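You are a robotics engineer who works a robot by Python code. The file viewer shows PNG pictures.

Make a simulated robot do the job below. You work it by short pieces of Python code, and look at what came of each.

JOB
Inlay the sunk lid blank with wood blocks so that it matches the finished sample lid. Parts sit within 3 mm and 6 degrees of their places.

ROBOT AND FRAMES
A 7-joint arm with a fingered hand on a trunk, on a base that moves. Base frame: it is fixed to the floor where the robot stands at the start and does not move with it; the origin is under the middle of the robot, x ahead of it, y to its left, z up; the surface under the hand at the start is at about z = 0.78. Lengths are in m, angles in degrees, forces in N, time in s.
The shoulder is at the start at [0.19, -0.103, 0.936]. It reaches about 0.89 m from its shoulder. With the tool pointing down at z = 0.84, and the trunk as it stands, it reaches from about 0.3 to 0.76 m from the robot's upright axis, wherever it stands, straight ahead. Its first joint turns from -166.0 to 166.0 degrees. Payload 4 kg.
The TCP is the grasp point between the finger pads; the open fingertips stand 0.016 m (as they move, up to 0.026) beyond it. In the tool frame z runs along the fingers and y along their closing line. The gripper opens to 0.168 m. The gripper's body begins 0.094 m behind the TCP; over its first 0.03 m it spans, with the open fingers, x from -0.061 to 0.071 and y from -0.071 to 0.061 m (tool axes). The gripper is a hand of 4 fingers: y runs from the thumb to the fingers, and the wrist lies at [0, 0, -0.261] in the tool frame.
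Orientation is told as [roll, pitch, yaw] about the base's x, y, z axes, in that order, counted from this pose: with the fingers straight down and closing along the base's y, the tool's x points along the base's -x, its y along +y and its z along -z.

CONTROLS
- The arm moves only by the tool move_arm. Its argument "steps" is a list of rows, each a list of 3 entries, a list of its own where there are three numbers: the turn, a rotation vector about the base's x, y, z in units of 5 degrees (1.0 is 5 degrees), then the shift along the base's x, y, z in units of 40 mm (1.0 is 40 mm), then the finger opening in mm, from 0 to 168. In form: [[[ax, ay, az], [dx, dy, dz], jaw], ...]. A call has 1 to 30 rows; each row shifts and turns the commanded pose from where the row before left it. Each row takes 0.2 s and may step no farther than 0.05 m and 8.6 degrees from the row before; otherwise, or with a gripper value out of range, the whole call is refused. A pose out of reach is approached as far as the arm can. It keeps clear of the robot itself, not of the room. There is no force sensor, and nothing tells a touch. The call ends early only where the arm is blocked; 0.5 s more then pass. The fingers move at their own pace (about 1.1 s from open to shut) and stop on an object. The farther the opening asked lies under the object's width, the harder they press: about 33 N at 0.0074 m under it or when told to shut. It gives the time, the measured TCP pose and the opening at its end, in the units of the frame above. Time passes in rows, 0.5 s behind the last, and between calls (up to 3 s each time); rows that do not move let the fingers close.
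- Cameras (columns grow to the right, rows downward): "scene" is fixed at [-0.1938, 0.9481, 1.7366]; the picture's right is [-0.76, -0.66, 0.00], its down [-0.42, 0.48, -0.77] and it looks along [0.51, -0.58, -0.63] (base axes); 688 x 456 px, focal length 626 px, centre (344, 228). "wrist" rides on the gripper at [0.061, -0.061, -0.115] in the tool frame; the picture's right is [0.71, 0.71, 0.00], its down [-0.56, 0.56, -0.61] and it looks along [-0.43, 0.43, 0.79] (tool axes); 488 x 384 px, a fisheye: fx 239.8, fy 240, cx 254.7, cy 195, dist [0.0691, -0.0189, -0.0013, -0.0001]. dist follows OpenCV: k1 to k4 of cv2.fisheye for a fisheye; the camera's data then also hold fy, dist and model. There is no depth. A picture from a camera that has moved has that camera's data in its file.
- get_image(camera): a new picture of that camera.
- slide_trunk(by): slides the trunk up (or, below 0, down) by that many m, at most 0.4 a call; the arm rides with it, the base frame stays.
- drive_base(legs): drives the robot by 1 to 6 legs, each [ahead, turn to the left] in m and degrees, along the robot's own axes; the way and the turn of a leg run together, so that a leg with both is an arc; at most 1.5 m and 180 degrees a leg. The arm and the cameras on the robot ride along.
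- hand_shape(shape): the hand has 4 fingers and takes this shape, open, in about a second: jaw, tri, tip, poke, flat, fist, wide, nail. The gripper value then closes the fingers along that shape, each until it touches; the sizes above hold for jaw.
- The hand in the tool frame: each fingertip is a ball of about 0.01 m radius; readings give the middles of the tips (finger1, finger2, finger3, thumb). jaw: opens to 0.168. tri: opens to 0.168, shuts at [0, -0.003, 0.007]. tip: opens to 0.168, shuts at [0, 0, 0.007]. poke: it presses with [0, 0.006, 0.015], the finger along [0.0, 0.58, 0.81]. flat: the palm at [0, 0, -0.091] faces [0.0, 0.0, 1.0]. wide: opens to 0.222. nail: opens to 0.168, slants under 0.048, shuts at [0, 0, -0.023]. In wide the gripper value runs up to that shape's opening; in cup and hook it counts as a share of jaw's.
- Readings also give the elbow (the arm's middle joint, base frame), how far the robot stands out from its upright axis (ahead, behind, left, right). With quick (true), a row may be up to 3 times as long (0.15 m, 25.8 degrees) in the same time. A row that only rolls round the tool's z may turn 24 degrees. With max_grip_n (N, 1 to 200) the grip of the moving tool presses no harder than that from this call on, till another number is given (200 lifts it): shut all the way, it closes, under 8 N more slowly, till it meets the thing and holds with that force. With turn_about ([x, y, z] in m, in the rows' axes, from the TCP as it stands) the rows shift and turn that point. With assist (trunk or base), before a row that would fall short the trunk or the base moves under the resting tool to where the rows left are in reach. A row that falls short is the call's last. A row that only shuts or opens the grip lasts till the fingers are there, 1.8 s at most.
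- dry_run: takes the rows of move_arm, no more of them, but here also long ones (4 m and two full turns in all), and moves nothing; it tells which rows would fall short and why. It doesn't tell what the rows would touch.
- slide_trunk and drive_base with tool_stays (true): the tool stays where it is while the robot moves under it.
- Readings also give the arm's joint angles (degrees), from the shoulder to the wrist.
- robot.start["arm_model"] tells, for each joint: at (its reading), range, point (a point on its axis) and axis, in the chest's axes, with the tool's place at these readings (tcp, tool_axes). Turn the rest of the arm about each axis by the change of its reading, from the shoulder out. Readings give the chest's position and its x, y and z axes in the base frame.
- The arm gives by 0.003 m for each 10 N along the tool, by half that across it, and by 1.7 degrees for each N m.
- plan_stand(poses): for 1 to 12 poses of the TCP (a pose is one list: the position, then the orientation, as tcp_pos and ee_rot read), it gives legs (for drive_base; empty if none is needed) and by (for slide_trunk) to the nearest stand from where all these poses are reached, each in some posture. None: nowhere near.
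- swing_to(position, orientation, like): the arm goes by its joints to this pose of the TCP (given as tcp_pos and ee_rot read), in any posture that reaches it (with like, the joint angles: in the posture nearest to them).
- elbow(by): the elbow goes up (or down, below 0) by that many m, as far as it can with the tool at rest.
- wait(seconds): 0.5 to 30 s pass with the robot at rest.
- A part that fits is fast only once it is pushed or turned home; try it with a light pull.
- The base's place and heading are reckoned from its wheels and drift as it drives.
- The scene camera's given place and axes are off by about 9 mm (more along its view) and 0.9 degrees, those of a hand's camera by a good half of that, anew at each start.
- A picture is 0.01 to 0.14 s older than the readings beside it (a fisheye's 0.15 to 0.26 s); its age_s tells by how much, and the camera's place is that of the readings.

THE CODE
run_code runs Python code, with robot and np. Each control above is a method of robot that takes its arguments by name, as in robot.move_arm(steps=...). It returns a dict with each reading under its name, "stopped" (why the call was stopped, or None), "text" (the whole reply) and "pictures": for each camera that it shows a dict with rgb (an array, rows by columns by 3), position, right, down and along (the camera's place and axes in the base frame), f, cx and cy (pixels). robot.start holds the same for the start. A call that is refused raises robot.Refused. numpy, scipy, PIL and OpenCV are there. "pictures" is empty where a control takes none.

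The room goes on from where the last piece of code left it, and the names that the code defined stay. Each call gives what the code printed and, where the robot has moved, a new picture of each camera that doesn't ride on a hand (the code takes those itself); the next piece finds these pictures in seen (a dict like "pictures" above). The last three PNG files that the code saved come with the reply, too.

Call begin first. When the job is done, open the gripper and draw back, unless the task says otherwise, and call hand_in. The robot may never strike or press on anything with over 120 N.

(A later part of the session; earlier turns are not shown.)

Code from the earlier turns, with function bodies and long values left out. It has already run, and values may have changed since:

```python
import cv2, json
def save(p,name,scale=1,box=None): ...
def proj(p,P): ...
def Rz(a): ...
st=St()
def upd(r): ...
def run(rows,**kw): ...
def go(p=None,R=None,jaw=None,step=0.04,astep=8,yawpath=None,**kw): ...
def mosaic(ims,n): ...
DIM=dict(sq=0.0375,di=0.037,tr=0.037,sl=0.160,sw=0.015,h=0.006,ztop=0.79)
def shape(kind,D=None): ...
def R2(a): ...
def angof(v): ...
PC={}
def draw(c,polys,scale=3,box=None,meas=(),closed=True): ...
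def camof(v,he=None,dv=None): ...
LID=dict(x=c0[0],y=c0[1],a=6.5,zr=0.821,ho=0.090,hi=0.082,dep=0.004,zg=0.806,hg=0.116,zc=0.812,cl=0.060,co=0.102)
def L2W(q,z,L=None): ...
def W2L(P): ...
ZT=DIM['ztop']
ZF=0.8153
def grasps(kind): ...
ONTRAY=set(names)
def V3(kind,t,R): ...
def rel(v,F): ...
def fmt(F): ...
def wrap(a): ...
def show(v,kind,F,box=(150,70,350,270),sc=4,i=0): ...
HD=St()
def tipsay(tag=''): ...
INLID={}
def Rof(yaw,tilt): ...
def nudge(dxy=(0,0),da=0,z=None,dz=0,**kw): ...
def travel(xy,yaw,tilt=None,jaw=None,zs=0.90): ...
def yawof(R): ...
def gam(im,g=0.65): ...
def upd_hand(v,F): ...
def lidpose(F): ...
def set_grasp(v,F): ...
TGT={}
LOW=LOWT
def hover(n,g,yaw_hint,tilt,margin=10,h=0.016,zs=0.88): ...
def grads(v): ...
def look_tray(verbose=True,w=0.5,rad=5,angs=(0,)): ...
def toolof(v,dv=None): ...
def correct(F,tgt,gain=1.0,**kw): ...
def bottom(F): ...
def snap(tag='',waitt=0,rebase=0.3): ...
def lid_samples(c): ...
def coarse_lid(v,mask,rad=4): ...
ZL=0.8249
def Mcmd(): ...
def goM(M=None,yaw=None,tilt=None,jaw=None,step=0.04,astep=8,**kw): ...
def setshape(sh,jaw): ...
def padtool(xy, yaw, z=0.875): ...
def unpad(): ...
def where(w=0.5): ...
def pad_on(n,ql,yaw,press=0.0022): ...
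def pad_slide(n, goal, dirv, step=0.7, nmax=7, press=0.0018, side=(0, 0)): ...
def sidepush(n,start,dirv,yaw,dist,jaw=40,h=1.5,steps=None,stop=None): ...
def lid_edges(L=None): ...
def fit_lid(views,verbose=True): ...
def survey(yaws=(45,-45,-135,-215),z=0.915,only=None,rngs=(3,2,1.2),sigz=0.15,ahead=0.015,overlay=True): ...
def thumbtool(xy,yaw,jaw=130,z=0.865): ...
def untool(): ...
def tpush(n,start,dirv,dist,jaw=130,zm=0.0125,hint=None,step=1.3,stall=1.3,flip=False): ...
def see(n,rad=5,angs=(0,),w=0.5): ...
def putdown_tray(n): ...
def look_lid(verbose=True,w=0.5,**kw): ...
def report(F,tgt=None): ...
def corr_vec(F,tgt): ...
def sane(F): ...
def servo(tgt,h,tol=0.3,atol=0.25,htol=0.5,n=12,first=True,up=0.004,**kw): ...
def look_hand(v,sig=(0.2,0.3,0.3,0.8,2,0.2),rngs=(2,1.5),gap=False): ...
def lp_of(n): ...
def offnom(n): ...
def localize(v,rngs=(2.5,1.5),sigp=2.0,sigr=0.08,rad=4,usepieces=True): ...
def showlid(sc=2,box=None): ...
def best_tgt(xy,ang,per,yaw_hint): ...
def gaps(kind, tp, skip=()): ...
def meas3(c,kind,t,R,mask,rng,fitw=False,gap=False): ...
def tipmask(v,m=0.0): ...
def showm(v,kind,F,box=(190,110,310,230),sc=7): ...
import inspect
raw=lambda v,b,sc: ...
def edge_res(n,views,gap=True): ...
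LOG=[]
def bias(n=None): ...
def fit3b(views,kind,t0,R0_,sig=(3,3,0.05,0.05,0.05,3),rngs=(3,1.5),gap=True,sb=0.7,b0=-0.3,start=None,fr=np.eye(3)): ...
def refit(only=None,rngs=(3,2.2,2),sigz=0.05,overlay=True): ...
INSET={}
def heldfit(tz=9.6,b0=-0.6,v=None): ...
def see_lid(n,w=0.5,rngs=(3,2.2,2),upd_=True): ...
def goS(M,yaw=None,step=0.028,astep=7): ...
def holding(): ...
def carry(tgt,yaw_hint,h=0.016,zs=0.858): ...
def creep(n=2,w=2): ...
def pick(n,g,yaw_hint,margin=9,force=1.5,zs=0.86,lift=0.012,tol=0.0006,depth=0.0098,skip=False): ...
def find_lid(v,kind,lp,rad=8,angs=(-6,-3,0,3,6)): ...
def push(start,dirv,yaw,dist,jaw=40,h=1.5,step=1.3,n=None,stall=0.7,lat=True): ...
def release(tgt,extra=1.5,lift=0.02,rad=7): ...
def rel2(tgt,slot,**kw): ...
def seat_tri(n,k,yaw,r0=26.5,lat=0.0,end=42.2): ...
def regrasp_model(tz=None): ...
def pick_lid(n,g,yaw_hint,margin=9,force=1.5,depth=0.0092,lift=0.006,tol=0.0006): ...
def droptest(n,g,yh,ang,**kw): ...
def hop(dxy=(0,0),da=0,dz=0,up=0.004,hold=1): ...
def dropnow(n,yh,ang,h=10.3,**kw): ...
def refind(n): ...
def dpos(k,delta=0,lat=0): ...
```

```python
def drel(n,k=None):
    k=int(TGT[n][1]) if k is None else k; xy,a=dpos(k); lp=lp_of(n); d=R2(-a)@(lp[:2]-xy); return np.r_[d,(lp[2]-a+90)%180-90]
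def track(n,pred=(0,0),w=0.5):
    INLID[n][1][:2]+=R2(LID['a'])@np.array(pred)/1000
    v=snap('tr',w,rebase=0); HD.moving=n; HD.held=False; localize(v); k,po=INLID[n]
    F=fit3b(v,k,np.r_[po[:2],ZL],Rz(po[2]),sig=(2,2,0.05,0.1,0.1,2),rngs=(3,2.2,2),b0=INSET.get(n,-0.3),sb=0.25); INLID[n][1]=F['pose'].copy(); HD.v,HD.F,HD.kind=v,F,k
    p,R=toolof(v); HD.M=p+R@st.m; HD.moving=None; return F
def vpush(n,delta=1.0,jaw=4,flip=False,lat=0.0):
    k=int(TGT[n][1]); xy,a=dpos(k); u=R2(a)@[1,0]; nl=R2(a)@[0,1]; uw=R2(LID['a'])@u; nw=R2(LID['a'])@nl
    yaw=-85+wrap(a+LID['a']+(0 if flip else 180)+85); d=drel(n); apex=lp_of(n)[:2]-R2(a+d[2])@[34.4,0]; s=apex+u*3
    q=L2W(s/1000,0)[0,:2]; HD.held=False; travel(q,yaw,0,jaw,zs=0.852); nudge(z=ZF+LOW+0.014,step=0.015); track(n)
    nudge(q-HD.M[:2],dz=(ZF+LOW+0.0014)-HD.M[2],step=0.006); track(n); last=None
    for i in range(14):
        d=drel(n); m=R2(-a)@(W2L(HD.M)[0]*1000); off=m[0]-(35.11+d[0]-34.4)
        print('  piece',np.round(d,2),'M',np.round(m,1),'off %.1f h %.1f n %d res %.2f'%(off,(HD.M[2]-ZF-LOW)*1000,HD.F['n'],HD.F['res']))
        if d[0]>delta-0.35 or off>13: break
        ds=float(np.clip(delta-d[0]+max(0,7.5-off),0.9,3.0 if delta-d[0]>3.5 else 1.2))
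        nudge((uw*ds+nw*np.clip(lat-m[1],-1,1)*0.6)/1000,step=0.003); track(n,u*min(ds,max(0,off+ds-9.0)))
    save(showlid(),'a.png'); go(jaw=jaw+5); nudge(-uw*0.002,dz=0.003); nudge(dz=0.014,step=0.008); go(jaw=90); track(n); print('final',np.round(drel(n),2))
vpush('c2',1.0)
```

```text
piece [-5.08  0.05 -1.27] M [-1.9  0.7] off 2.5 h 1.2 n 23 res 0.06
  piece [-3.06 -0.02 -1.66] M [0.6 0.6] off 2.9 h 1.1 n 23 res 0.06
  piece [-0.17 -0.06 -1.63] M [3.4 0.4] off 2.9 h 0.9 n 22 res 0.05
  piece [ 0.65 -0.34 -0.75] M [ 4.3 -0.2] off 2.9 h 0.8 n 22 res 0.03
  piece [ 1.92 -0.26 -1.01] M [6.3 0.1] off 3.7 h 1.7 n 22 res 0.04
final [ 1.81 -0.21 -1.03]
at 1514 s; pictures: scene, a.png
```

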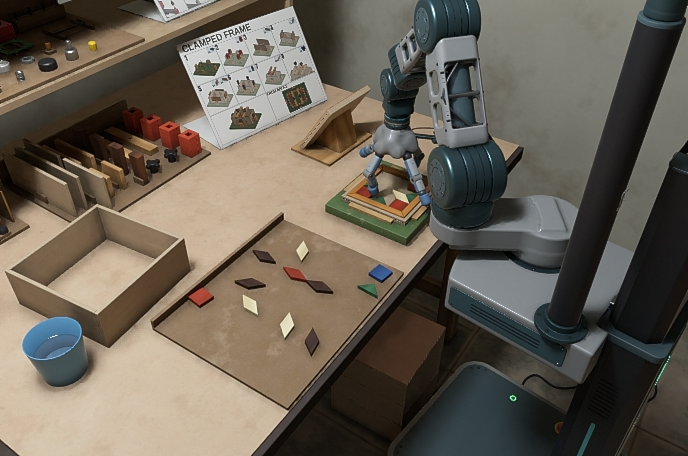

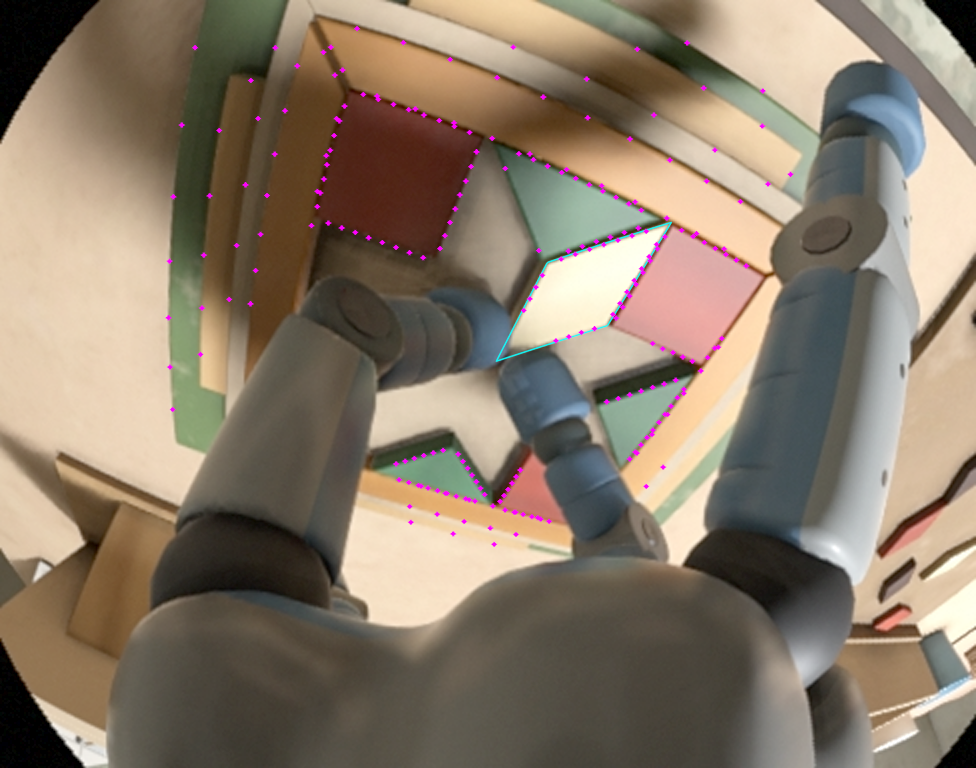

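```python
survey()
n='tC'; HD.n=n; HD.kind='tr'; HD.held=False
po=PC[n][1]; u=-(R2(po[2])@[0,1]); apex=po[:2]-u*0.0174; yaw=-88+wrap(angof(u)+180+88); print(u,apex,yaw)
travel(apex-u*0.003,yaw,0,6,zs=0.88); nudge(z=ZT+LOW+0.008,step=0.02); F=see(n); print(PC['xb'][1])
save(gam(cv2.resize(draw(camof(HD.v),[V3('tr',F['t'],F['R']),V3('sq',np.r_[PC['xb'][1][:2],ZT],Rz(PC['xb'][1][2]))],2),None,fx=1,fy=1)),'a.png')
```

```text
lid offset [-0.68  0.54 -0.05] sd [0.06 0.06 0.04] n 266
s4 [  0.3  -72.9    0.17] b -0.00 sd [0.18 0.04 0.06] n 112 res 0.21 off [ 0.3  -0.03  0.17  0.3 ]
s1 [  -0.54   73.32 -179.96] b -0.17 sd [0.13 0.04 0.05] n 110 res 0.14 off [-0.54  0.45  0.04  0.7 ]
s2 [73.27  0.43 89.96] b -0.20 sd [0.04 0.13 0.06] n 112 res 0.18 off [ 0.4   0.43 -0.04  0.59]
s3 [-73.08   0.07 -89.96] b -0.23 sd [0.04 0.13 0.05] n 112 res 0.20 off [-0.21  0.07  0.04  0.22]
q1 [46.72 46.66  0.1 ] b -0.70 sd [0.05 0.04 0.19] n 128 res 0.13 off [0.85 0.79 0.1  1.16]
q3 [-46.57  46.73 -90.13] b -0.74 sd [0.05 0.05 0.2 ] n 128 res 0.17 off [-0.7   0.86 -0.13  1.11]
q4 [-46.54 -46.54   0.23] b -0.51 sd [0.05 0.05 0.22] n 128 res 0.26 off [-0.67 -0.67  0.23  0.95]
tD [56.42  0.11 89.88] b -0.49 sd [0.05 0.09 0.23] n 96 res 0.21 off [ 0.51  0.11 -0.12  0.52]
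tA [-56.34  -0.53 -89.78] b -0.63 sd [0.05 0.07 0.22] n 96 res 0.17 off [-0.42 -0.53  0.22  0.68]
tB [  0.74  56.52 179.94] b -0.64 sd [0.08 0.05 0.21] n 96 res 0.09 off [ 0.74  0.61 -0.06  0.96]
c2 [-33.71  14.14 -23.5 ] b -0.20 sd [0.08 0.04 0.13] n 112 res 0.11 off [-1.27  0.71 -1.    1.45]
[-0.0407  0.9992] [0.3766 0.1816] -87.66714925303154
tC [ 376.8  198.7 -177.4] dx [ 0.96 -0.32 -0.23  0.    0.    0.23] sd [0.14 0.08 0.27 0.05 0.05 0.26] n 24 res 0.11
[  0.3897   0.1449 -91.2041]
at 1534 s; pictures: scene, s.png, a.png
```

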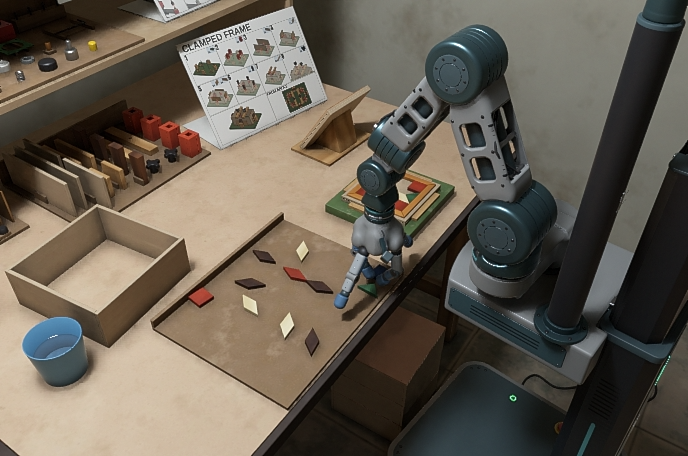

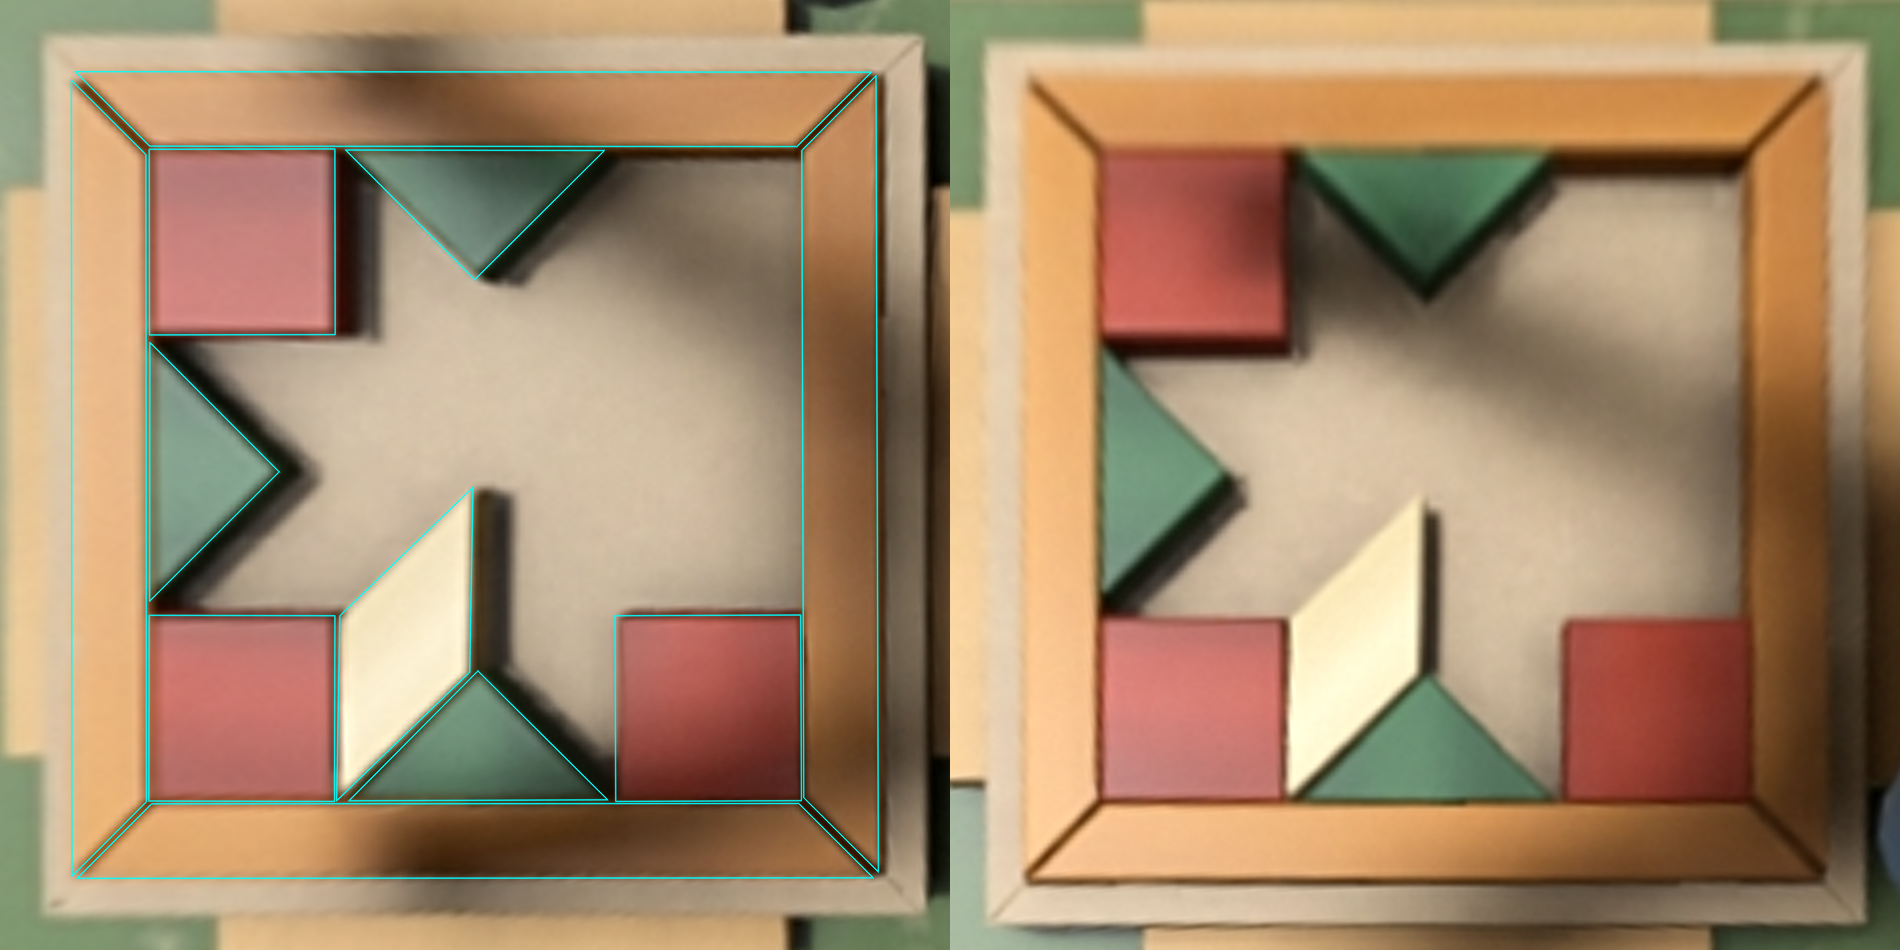

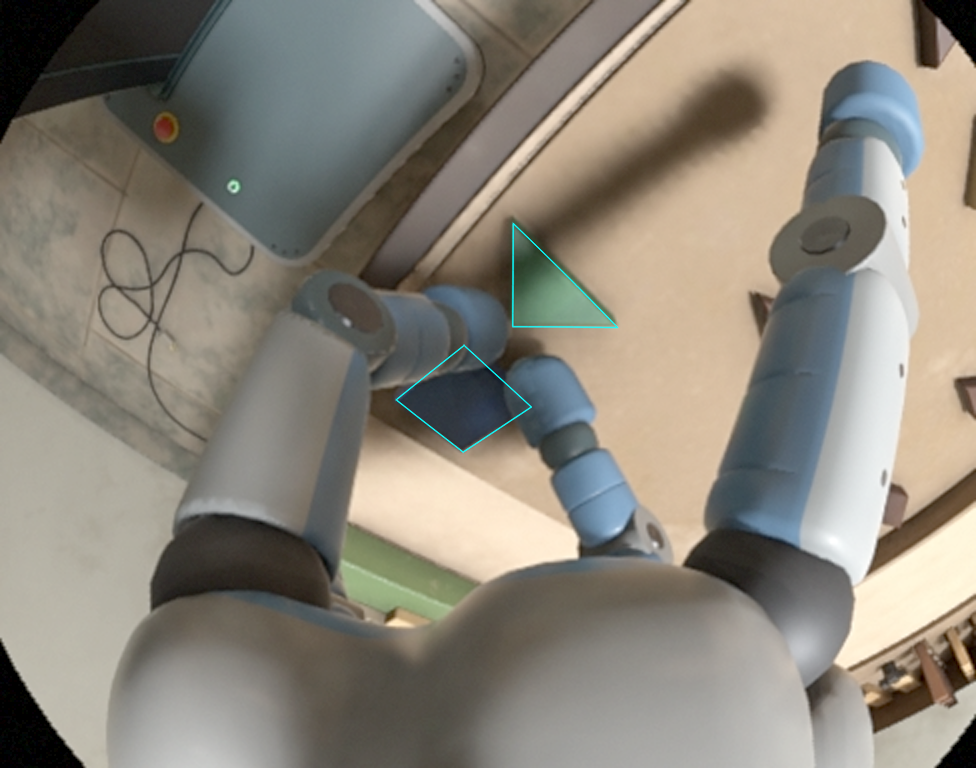

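```python
po=PC['tC'][1]; u=-(R2(po[2])@[0,1]); apex=po[:2]-u*0.0174; p,R=toolof(HD.v); M=p+R@st.m
nudge(apex-u*0.002-M[:2]); nudge(z=ZT-0.008+LOW,step=0.006); mv=u*0.032+[0.005,0]; nudge(mv,step=0.004); nudge(-u*0.003); nudge(dz=0.016,step=0.008)
PC['tC'][1][:2]+=mv-u*0.0037; go(jaw=35); F=see('tC',rad=6,angs=(-10,-5,0,5,10)); F2=see('xb')
ok=pick('tC',grasps('tr')[0],-178,margin=9,zs=0.83)
if ok: creep()
```

```text
tC [ 382.4  227.9 -175.2] dx [ 1.88  1.   -0.35  0.    0.    2.21] sd [0.16 0.08 0.27 0.05 0.05 0.25] n 24 res 0.13
xb [390.  143.  -90.4] dx [ 0.38 -1.84  0.17  0.01 -0.01  0.8 ] sd [0.17 0.24 0.26 0.05 0.05 0.36] n 26 res 0.12
tray dx [-1.86  0.79 -0.72  0.01 -0.   -0.53] sd [0.23 0.22 0.46 0.05 0.05 0.36] n 18 res 0.25 | err [-1.51 -0.23] -0.56 depth -7.49 cmd -6.86
tray dx [-0.28 -0.8  -0.92  0.01 -0.    0.35] sd [0.2  0.2  0.41 0.05 0.05 0.26] n 19 res 0.16 | err [-0.14 -0.37] 0.39 depth 5.46 cmd 6.43
w [25.2 22.3] z [0.8064, 0.807]
tray dx [ 0.12 -3.42 -0.66  0.01 -0.    1.03] sd [0.22 0.27 0.47 0.05 0.05 0.35] n 16 res 0.34 | err [ 0.12 -2.59] 1.17 depth 7.95 cmd 8.98
closed w 22.3 f2 [ 0.3 24.   6.9] th [  0.1 -18.6   6.6] side [121.    0.1  -8.9] z 0.807 0.8058
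in hand [-0.17 -1.75 11.15]
lifted dx [ 0.06 -0.6  -0.32 -0.65  1.22  0.18] sd [0.11 0.13 0.25 0.67 0.62 0.18] n 15 res 0.19
lifted w 21.4 f2 [ 0.  22.7  7.2] th [  0.1 -18.6   6.6] side [121.    0.1  -8.9] z 0.8164 0.8174
OK
  creep [ 0.19 -0.15 -1.31 -1.46 -0.06  0.27] n 16 res 0.12 w 21.4
  creep [ 0.19 -0.15 -1.33 -1.45 -0.08  0.27] n 16 res 0.14 w 21.4
at 1559 s; pictures: scene, a.png
```

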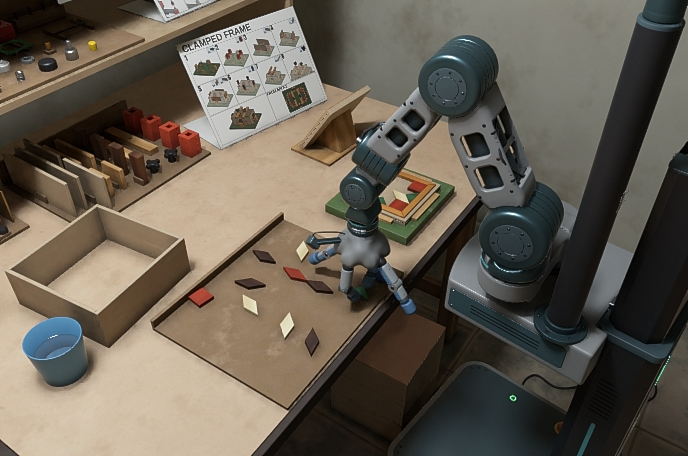

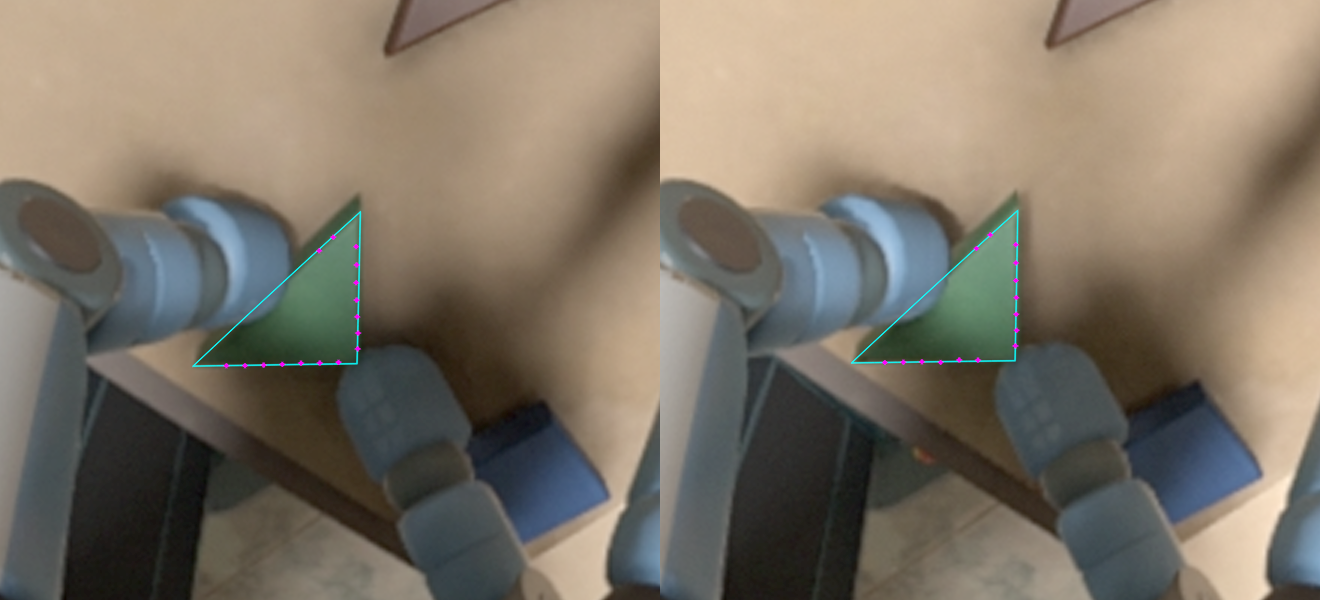

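```python
regrasp_model()
M=Mcmd(); goS([M[0],M[1],0.83],step=0.012); goS([0.46,0.20,0.835]); goS(Mcmd(),6.7)
if holding():
    tgt=best_tgt((0.8,-47.5),0,360,6.7); print(tgt,gaps('tr',tgt))
    if carry(tgt,6.7):
        ok=servo(tgt,10.6,tol=0.6,atol=0.8,htol=0.6,n=5); print(ok); HF=heldfit(tz=HD.t0[2]*1000)
        if ok: HD.F=HF[0]; rel2(tgt,'T0',extra=20); L=LOG[-1]; print(L['land']-L['held'])
else: print('lost')
```

```text
in hand [ 0.04 -2.25 11.47] b -0.40 res 0.10 n 15
[  0.8 -47.5   0. ] {'q4': 2.86}
yaw 4.5 [-46.3, 84.5, 35.5, 102.1, 0.5, 42.4, -133.2] 0.0209
  err [1.34 0.8  0.16] nail 16.1 bot 14.1 tilt [-2.8 -2.2] | loc n21 r0.29 [1.1 0.2 0. ] | fit [-0.   0.3 -0.  -1.7  2.6 -0.1] n14 r0.19 w 20.9
  err [ 0.25  0.12 -0.03] nail 10.5 bot 8.5 tilt [-2.2 -1.8] | loc n21 r0.36 [1.2 0.5 0.4] | fit [-0.1  0.4 -0.1 -1.5  2.4 -0. ] n14 r0.16 w 20.9
  NOT SANE gap 41.300000000000004
False
  held False t [ 0.41 -1.72 11.47] [  0.78 -47.22   0.  ] res 0.14 b -0.57 14
  held True t [ 0.13 -1.88 11.47] [  1.06 -47.4    0.63] res 0.13 b -1.07 14
at 1579 s; pictures: scene
```

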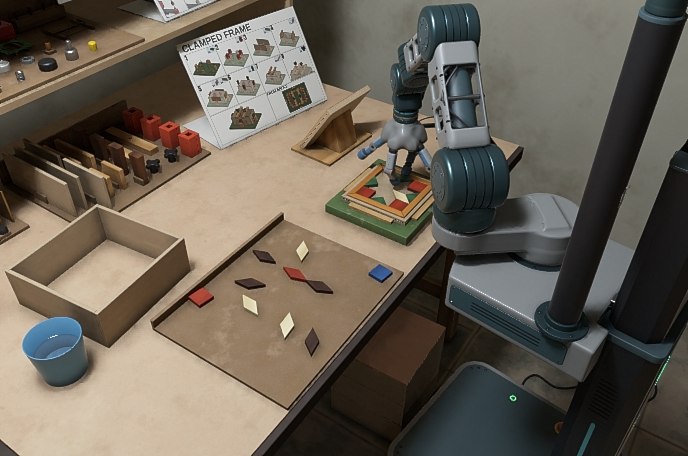

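```python
def sane(F):
    t=np.array(HD.v['tips']); gap=(t[1,1]-t[3,1])*1000
    ok=len(HD.v['allob'])>=25 and HD.v['lres']<0.45 and F['n']>=6 and F['res']<0.45 and gap>HD.g[2]*1000+10
    if not ok: print('  NOT SANE gap',gap)
    return ok
HD.F=HF[0]; F=rel2(tgt,'T0',extra=20); L=LOG[-1]; print(L['land']-L['held'])
lp=lidpose(F)
if F['res']<0.35 and abs(lp[2])<12:
    seat_tri('tC',0,-83.3,r0=-lp[1]-17.4-4.5,lat=0,end=42.6); survey()
```

```text
w 20.9 -> 40.0
dropped [  0.88 -43.89   0.21] b -1.07 res 0.17 n 24 [1.1 0.6 0.5]
placed [  0.87 -43.93   0.4 ] b -0.93 res 0.16 n 24
[0.0932 3.2973 0.3967]
push (cmd,act,lat,h) [(16.7, 16.0, -0.0, 0.8), (18.0, 17.3, -0.2, 0.7), (19.3, 18.4, -0.3, 0.9), (20.6, 19.3, -0.1, 1.1)]
lid offset [-0.67  0.02 -0.07] sd [0.06 0.06 0.04] n 270
s4 [  0.28 -73.04   0.18] b -0.12 sd [0.14 0.04 0.06] n 112 res 0.16 off [ 0.28 -0.17  0.18  0.33]
s1 [ -0.55  73.34 180.  ] b -0.17 sd [0.13 0.04 0.05] n 110 res 0.16 off [-0.55  0.47 -0.    0.73]
s2 [73.26  0.47 89.96] b -0.19 sd [0.04 0.14 0.06] n 111 res 0.17 off [ 0.39  0.47 -0.04  0.61]
s3 [-73.02   0.08 -89.97] b -0.21 sd [0.04 0.14 0.06] n 112 res 0.18 off [-0.15  0.08  0.03  0.18]
q1 [46.69 46.66  0.05] b -0.65 sd [0.05 0.04 0.19] n 128 res 0.17 off [0.82 0.79 0.05 1.14]
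q3 [-46.53  46.78 -89.97] b -0.76 sd [0.04 0.05 0.19] n 128 res 0.18 off [-0.66  0.91  0.03  1.12]
q4 [-46.56 -46.45   0.06] b -0.54 sd [0.05 0.05 0.21] n 128 res 0.22 off [-0.69 -0.58  0.06  0.9 ]
tD [56.4   0.17 90.04] b -0.48 sd [0.05 0.09 0.24] n 96 res 0.22 off [0.49 0.17 0.04 0.52]
tA [-56.3   -0.38 -89.91] b -0.67 sd [0.05 0.07 0.21] n 96 res 0.12 off [-0.39 -0.38  0.09  0.54]
tB [   0.81   56.53 -179.91] b -0.66 sd [0.08 0.05 0.21] n 96 res 0.12 off [0.81 0.62 0.09 1.02]
c2 [-33.66  14.24 -23.58] b -0.15 sd [0.08 0.04 0.12] n 112 res 0.09 off [-1.22  0.8  -1.08  1.46]
tC [  0.05 -56.32  -0.02] b -0.49 sd [0.1  0.06 0.27] n 96 res 0.26 off [ 0.05 -0.4  -0.02  0.41]
at 1614 s; pictures: scene, a.png, s.png
```

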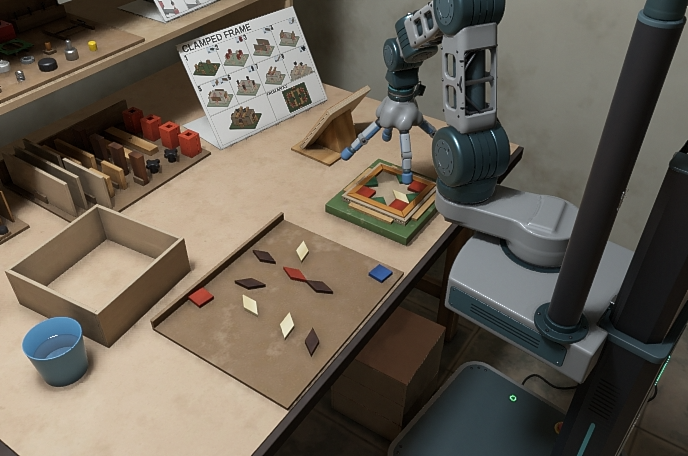

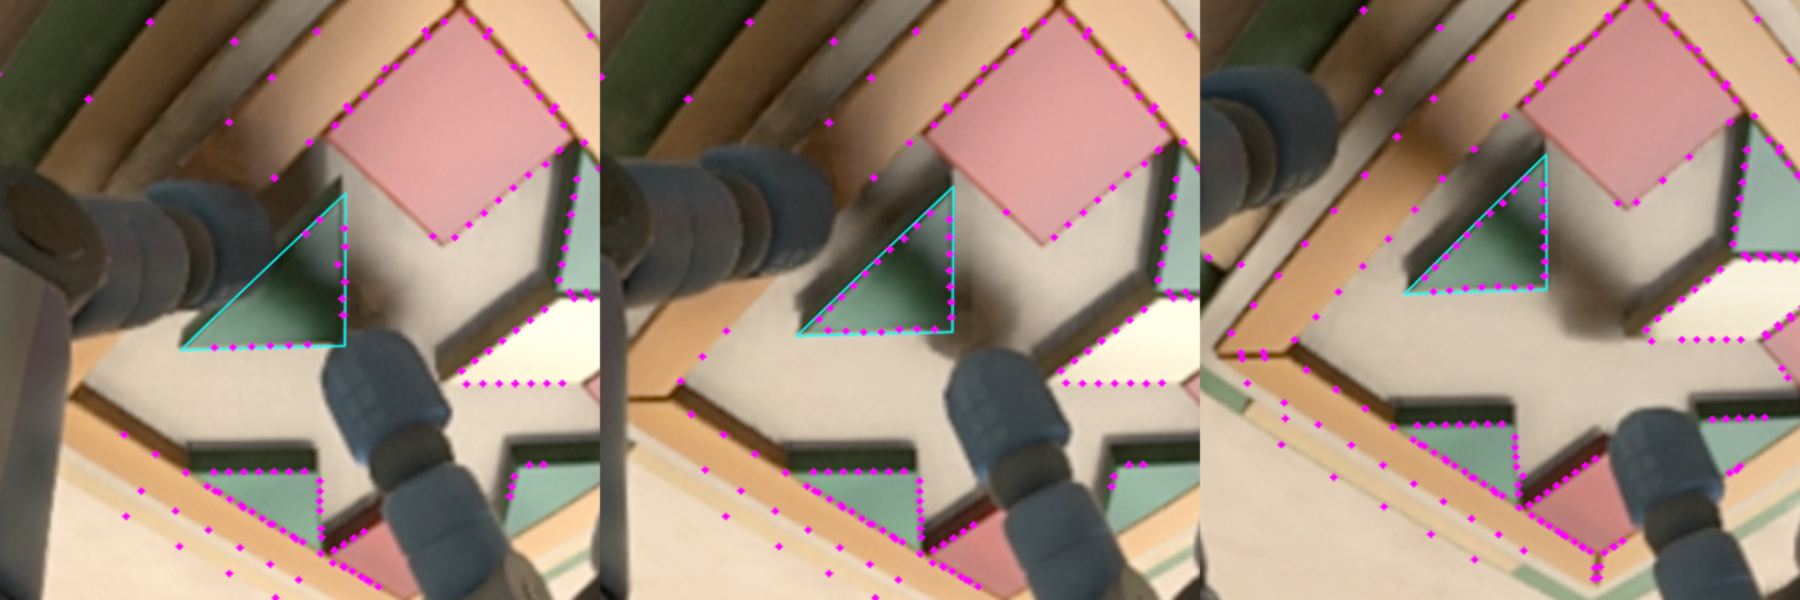

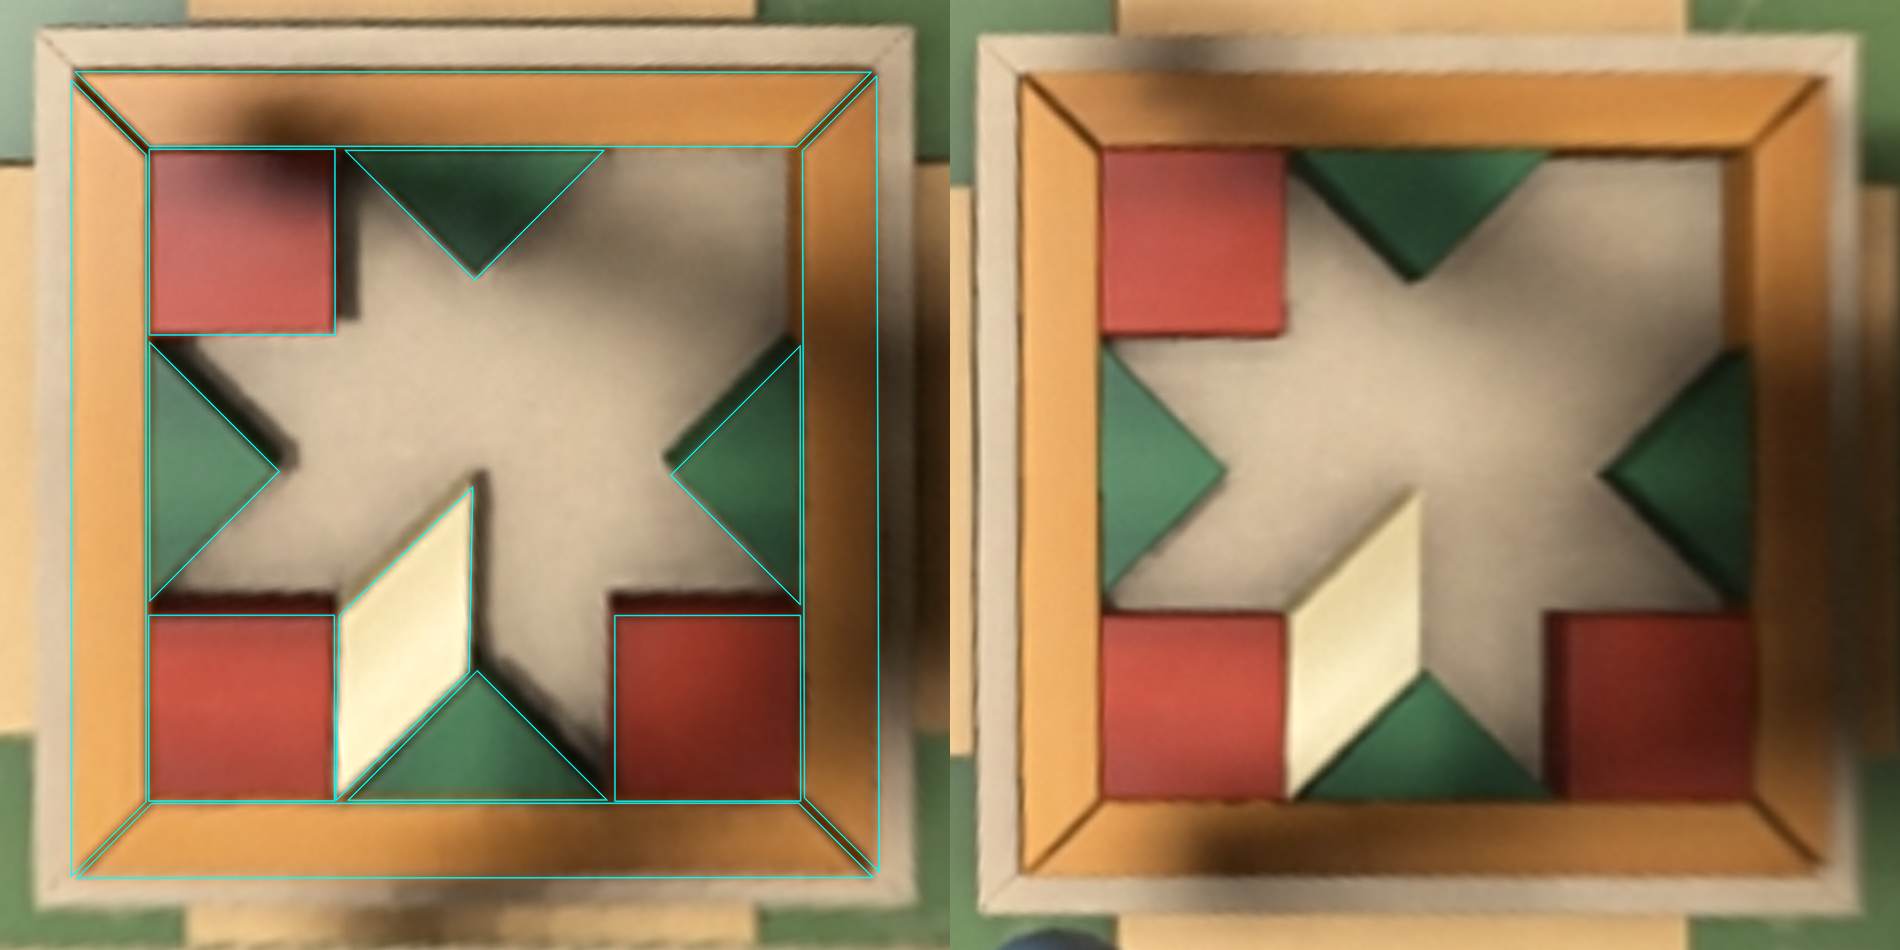

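```python
def pick(n,g,yaw_hint,margin=9,force=1.5,zs=0.86,lift=0.012,tol=0.0006,press=0.0112):
    hover(n,g,yaw_hint,0,margin,zs=zs); e,ea=look_tray(); PC[n][1]=HD.F['pose'].copy(); nudge(e,ea)
    nudge(z=ZT-0.0068+LOW,step=0.007)
    for i in range(4):
        e,ea=look_tray()
        if np.linalg.norm(e)<tol and abs(ea)<0.5: break
        if i<3: hop(e*0.7,ea*0.8,up=0.003)
    nudge(z=ZT-0.0082+LOW); go(jaw=0,max_grip_n=force); upd(robot.wait(seconds=0.5)); ws=[st.r['gripper_width']*1000]; zz=[st.r['tcp_pos'][2]]; e,ea=look_tray(); PC[n][1]=HD.F['pose'].copy()
    nudge(z=ZT-press+LOW,step=0.001); ws.append(st.r['gripper_width']*1000); zz.append(st.r['tcp_pos'][2])
    e,ea=look_tray(); tipsay('pressed'); set_grasp(HD.v,HD.F); print('in hand',np.round(HD.t0*1000,2)); PC[n][1]=HD.F['pose'].copy()
    bx=(150,70,370,270); ims=[show(HD.v,HD.kind,HD.F,bx,3)]
    nudge(dz=0.004,step=0.0005); nudge(dz=lift-0.004,step=0.003); v=snap('lift',1.0); F=look_hand(v); print('lifted',fmt(F),'w',np.round(ws,1),zz); tipsay('lifted'); ims.append(show(v,HD.kind,F,bx,3))
    save(gam(mosaic(ims,2)),'a.png'); HD.v,HD.F=v,F
    ok=holding() and F['res']<0.4 and F['n']>=6 and abs(F['x'][2])<0.6
    if ok: ONTRAY.discard(n); upd_hand(v,F)
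    print('OK' if ok else 'CHECK'); return ok
goM(Mcmd(),jaw=35)
ok=pick('d4',grasps('di')[3],-27,margin=9,zs=0.88)
if ok: creep()
```

```text
tray dx [ 0.61 -0.55 -0.11 -0.    0.   -0.63] sd [0.24 0.22 0.45 0.05 0.05 0.24] n 21 res 0.13 | err [ 0.99 -1.23] -0.78 depth -6.93 cmd -6.89
tray dx [-0.68  0.39 -0.73 -0.    0.01  0.17] sd [0.24 0.19 0.39 0.05 0.05 0.2 ] n 22 res 0.16 | err [-1.1   1.16] 0.29 depth 5.89 cmd 6.70
tray dx [-0.93  0.44 -0.34 -0.    0.    0.34] sd [0.23 0.15 0.36 0.05 0.05 0.18] n 22 res 0.17 | err [-0.58 -0.23] 0.45 depth 6.13 cmd 6.56
tray dx [-0.41  0.94 -0.18 -0.    0.    0.43] sd [0.23 0.15 0.36 0.05 0.05 0.18] n 24 res 0.18 | err [0.15 0.53] 0.04 depth 6.08 cmd 6.38
tray dx [-0.84  0.66 -0.12 -0.    0.    0.26] sd [0.26 0.31 0.44 0.05 0.05 0.26] n 17 res 0.17 | err [-0.19  0.34] -0.13 depth 8.21 cmd 8.28
tray dx [-0.15 -0.32 -0.24 -0.    0.   -0.21] sd [0.26 0.31 0.45 0.05 0.05 0.25] n 17 res 0.16 | err [-0.7  -0.22] -0.34 depth 9.30 cmd 10.23
pressed w 24.4 f2 [-0.1 21.8  6.1] th [  0.3 -20.1   5.6] side [119.4   0.8  -8.5] z 0.8068 0.8045
in hand [ 0.52 -0.52  9.8 ]
lifted dx [ 0.01 -0.13 -0.1  -0.89  0.38 -0.01] sd [0.14 0.19 0.24 0.62 0.37 0.2 ] n 18 res 0.25 w [23.1 24.1] [0.8064, 0.8068]
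lifted w 24.0 f2 [ 0.1 21.6  6.8] th [  0.3 -20.1   5.6] side [118.1   0.2  -7.8] z 0.8153 0.8162
OK
  creep [ 0.   -0.   -0.12 -2.31  0.52 -0.07] n 17 res 0.15 w 24.0
  creep [ 0.   -0.   -0.08 -2.52  0.64 -0.07] n 17 res 0.16 w 24.0
at 1638 s; pictures: scene, a.png
```

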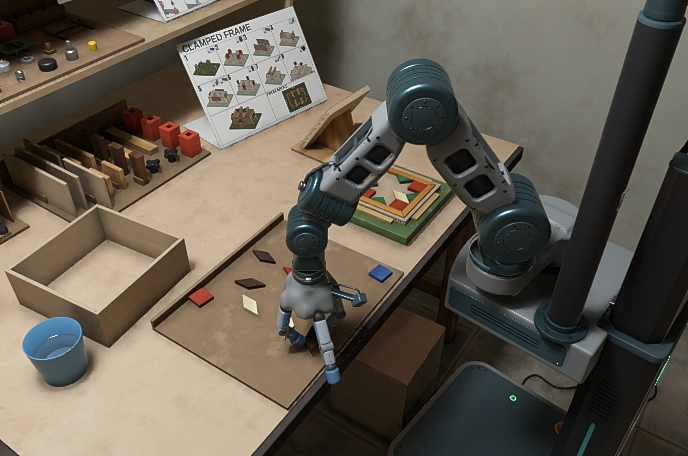

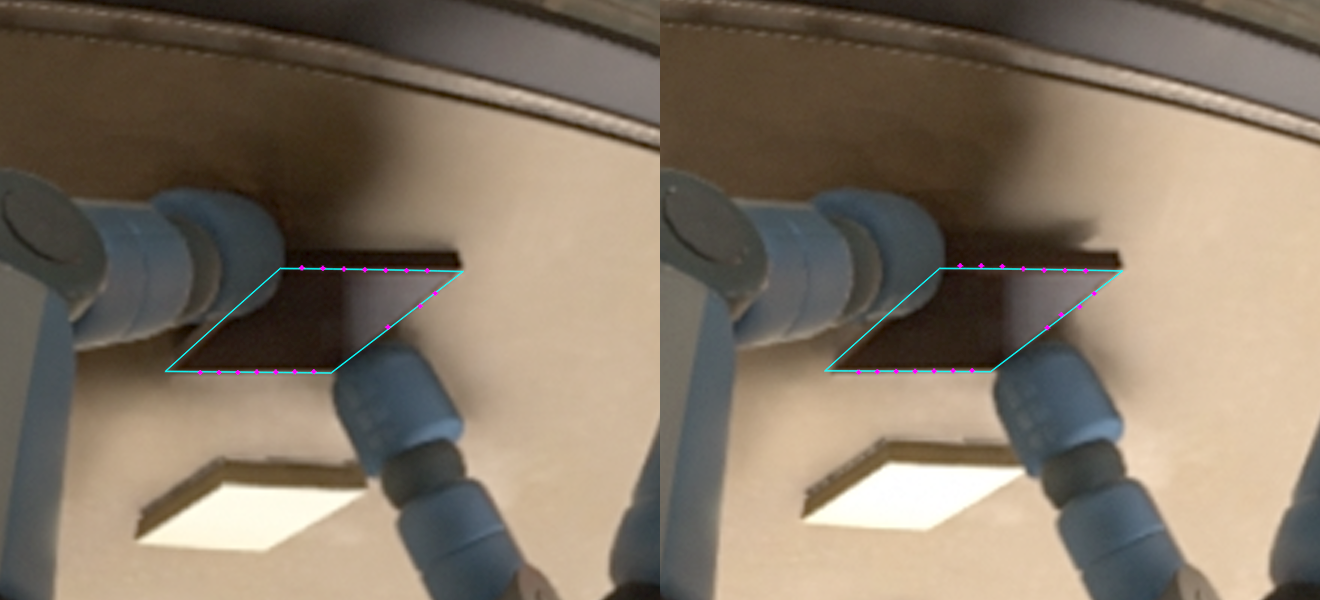

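```python
TGT['d4']='D2'
def dropnow(n,yh,ang,h=10.3,xy=(16,-8),**kw):
    tgt=best_tgt(xy,ang,180,yh); servo(tgt,h,tol=1.0,atol=2,htol=0.5,n=4); HF=heldfit(tz=HD.t0[2]*1000); HD.F=HF[0]; rel2(tgt,TGT[n],**kw); L=LOG[-1]; d=L['land']-L['held']; dl=R2(LID['a']-L['yaw'])@d[:2]
    print('==> shift tool',np.round([-dl[0],dl[1]],2),'rot %.1f'%wrap(d[2]),kw)
regrasp_model(); tgt=best_tgt((16,-8),112.5,180,-38); print(gaps('di',tgt))
if carry(tgt,-38): dropnow('d4',-38,112.5,extra=20)
```

```text
in hand [ 0.56 -0.62  9.9 ] b -0.13 res 0.27 n 18
{}
yaw -38.1 [-35.0, 66.7, 27.8, 114.7, 0.0, 37.6, -83.5] 0.024
  err [ 1.04 -0.49 -0.  ] nail 15.0 bot 14.8 tilt [-0.1  3.1] | loc n13 r0.23 [ 0.9 -0.5 -0.7] | fit [ 0.3  0.3  0.2 -2.8  1.2  0.2] n18 r0.20 w 24.0
  err [-0.32 -0.01  0.  ] nail 10.8 bot 10.6 tilt [-0.2  3.2] | loc n13 r0.26 [ 0.2 -0.1 -0.4] | fit [ 0.3  0.3  0.2 -2.8  1.1  0.2] n18 r0.24 w 24.0
  err [-0.08  0.16 -0.  ] nail 10.3 bot 10.1 tilt [-0.2  3.2] | loc n13 r0.24 [ 0.2  0.1 -0.5] | fit [ 0.3  0.3  0.2 -2.9  1.1  0.2] n18 r0.26 w 24.0
  held False t [1.12 0.61 9.89] [ 15.98  -6.56 113.97] res 0.14 b -0.79 18
  held True t [ 0.06 -0.36  9.9 ] [ 16.05  -8.   113.52] res 0.09 b -0.91 18
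w 24.0 -> 43.4
dropped [ 15.49  -7.65 119.85] b -1.29 res 0.12 n 27 [ 0.2  0.  -0.5]
placed [ 15.    -7.39 119.77] b -1.11 res 0.18 n 28
==> shift tool [ 0.11 -1.28] rot 5.8 {'extra': 20}
at 1657 s; pictures: scene, a.png
```

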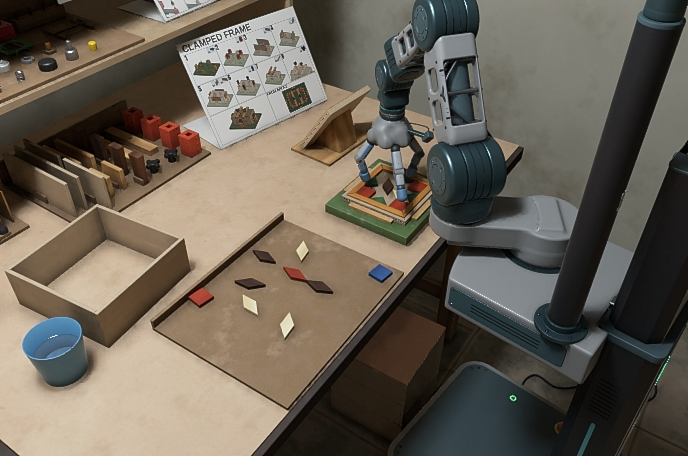

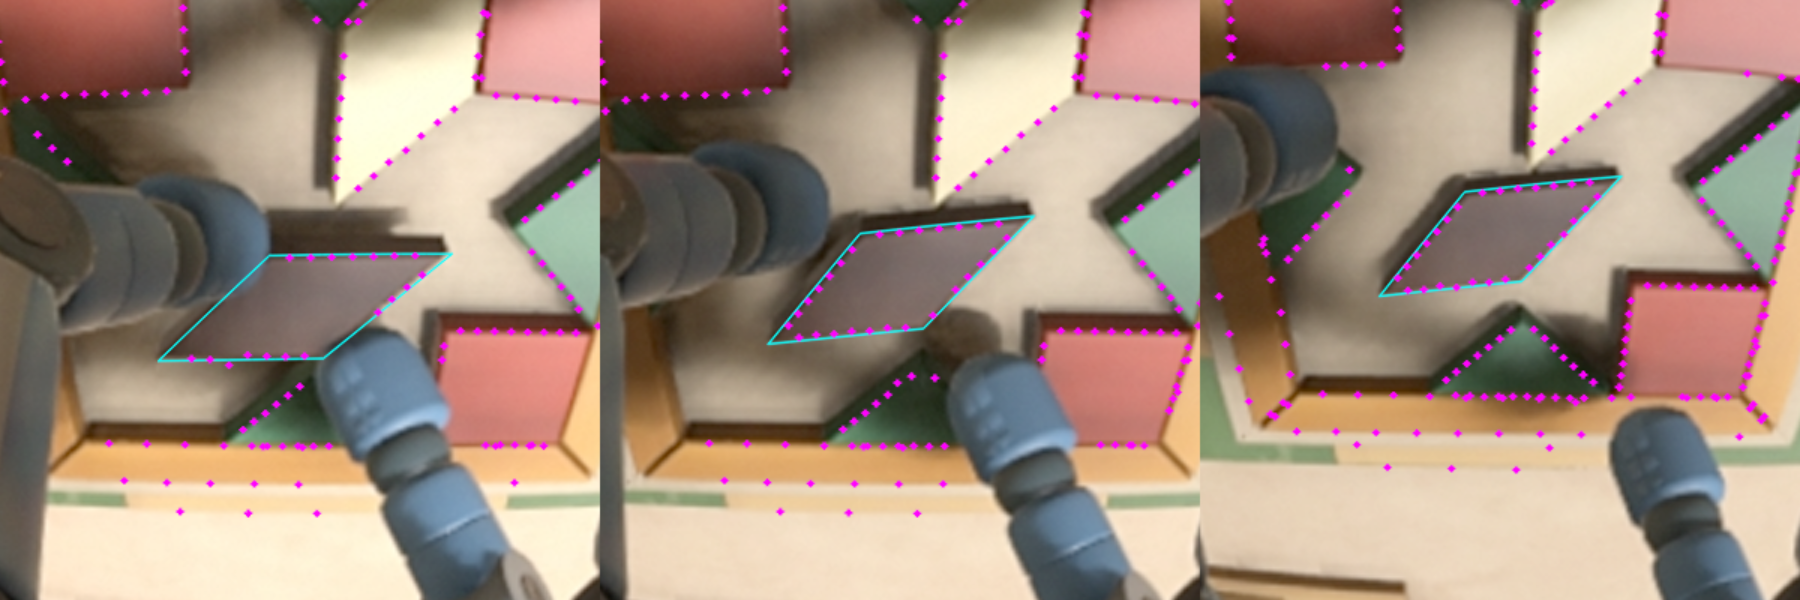

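```python
def sil_meas(c,kind,t,R,mask,rng=2.0,sig=0.75):
    img=c.get('f32')
    if img is None: img=c['f32']=c['rgb'].astype(np.float32)
    V=V3(kind,t,R); S=shape(kind); hv=-R[:,2]*DIM['h']; res=[]
    for i in range(len(V)):
        A,B=V[i],V[(i+1)%len(V)]; d=B-A; L=np.linalg.norm(d); n3=np.cross(d/L,R[:,2]); ns=9
        for k in range(ns):
            ts=0.1+0.8*(k+np.linspace(0.05,0.95,7))/ns; P=A+ts[:,None]*d; u=proj(c,P); tg=proj(c,P+d/L*1e-4)-u; tg/=np.linalg.norm(tg,axis=1,keepdims=True)
            m=np.stack([tg[:,1],-tg[:,0]],1); m*=np.sign(np.sum(m*(proj(c,P+n3*1e-4)-u),1))[:,None]; w=float(np.mean(np.sum((proj(c,P+hv)-u)*m,1))); z=0
            if w>0: u=proj(c,P+hv); z=-DIM['h']
            s=np.arange(-rng-1.2,rng+2.0,0.33); X=u[:,None,:]+s[None,:,None]*m[:,None,:]; xi=np.round(X).astype(int)
            if mask[xi[...,1],xi[...,0]].any(): continue
            pr=cv2.remap(img,X[...,0].astype(np.float32),X[...,1].astype(np.float32),cv2.INTER_CUBIC).mean(0).mean(1)
            lo=pr[s<rng].min(); hi=pr[-3:].mean()
            if hi-lo<25: continue
            j=np.where(pr<(lo+hi)/2)[0].max()
            if j>=len(s)-2: continue
            dl=s[j]+0.33*((lo+hi)/2-pr[j])/(pr[j+1]-pr[j])
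            res.append(dict(t=ts[3],u=u[3]+dl*m[3],m=m[3],d=dl,w=w,sd=0.1+6/(hi-lo),e=i,q=np.r_[S[i]*(1-ts[3])+S[(i+1)%len(S)]*ts[3],z]))
    return res
def fit_sil(v,kind,t0,R0_,sig=(1.5,1.5,0.01,0.5,1.5,1.5),b0=0.0,sb=0.4,fr=np.eye(3)):
    global meas3
    old=meas3; meas3=lambda c,kind,t,R,mask,rng,gap=False: sil_meas(c,kind,t,R,mask,rng)
    try: return fit3b(v,kind,t0,R0_,sig=sig,rngs=(2.5,2),b0=b0,sb=sb,fr=fr)
    finally: meas3=old
src=inspect.getsource(pick_lid)
i0=src.index("    nudge(dz=d-depth); go(jaw=0"); i1=src.index("    nudge(dz=0.003,step=0.00075)")
src=src[:i0]+"""    nudge(dz=d-0.0080); go(jaw=0,max_grip_n=force); upd(robot.wait(seconds=0.5)); e,ea,d=look(); nudge(dz=d-depth,step=0.001); e,ea,d=look(); set_grasp(HD.v,HD.F); w0=st.r['gripper_width']; print('w',round(w0*1000,1),'depth %.1f'%(d*1000),'in hand',np.round(HD.t0*1000,2),'b %.2f'%HD.F['b'])
"""+src[i1:].replace("nudge(dz=0.003,step=0.00075); nudge(dz=lift-0.003,step=0.003)","nudge(dz=0.004,step=0.0005); nudge(dz=lift-0.004,step=0.003)").replace("; regrasp_model()","")
src=src.replace("depth=0.0092,lift=0.006","depth=0.0108,lift=0.008"); exec(src); SRC_pick_lid=src
def hand_views(yaws,xy=(0.56,0.09),z=0.87):
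    out=[]; M=Mcmd(); goS([M[0],M[1],z],step=0.012)
    for y in yaws:
        goS([xy[0],xy[1],z],y); v=snap('hv',0.6); p,R=toolof(v); fr=Rz(yawof(R)); t0,R0_=p+R@HD.t0,R@HD.R0
        for nm,F in (('edge',fit3b(v,HD.kind,t0,R0_,sig=(1.5,1.5,0.01,0.5,1.5,1.5),rngs=(2.5,2),gap=False,b0=0,fr=fr)),('gap',fit3b(v,HD.kind,t0,R0_,sig=(1.5,1.5,0.01,0.5,1.5,1.5),rngs=(2.5,2),gap=True,b0=-0.8,fr=fr)),('sil',fit_sil(v,HD.kind,t0,R0_,fr=fr))):
            print(y,nm,np.round(rel(v,F)[0]*1000,2),np.round(F['x'][3:],2),'b %.2f res %.2f n %d'%(F['b'],F['res'],F['n']),'sd',np.round(F['sd'],2))
        out.append((v,F))
    return out
if pick_lid('d4',grasps('di')[3],-32):
    HV=hand_views((-38,-100)); save(mosaic([showm(v,'di',F,(195,135,315,215),8) for v,F in HV],1),'a.png')
```

```text
w 22.2 depth 8.9 in hand [-0.16 -0.36 10.18] b -0.98
LOST
at 1668 s; pictures: scene
```

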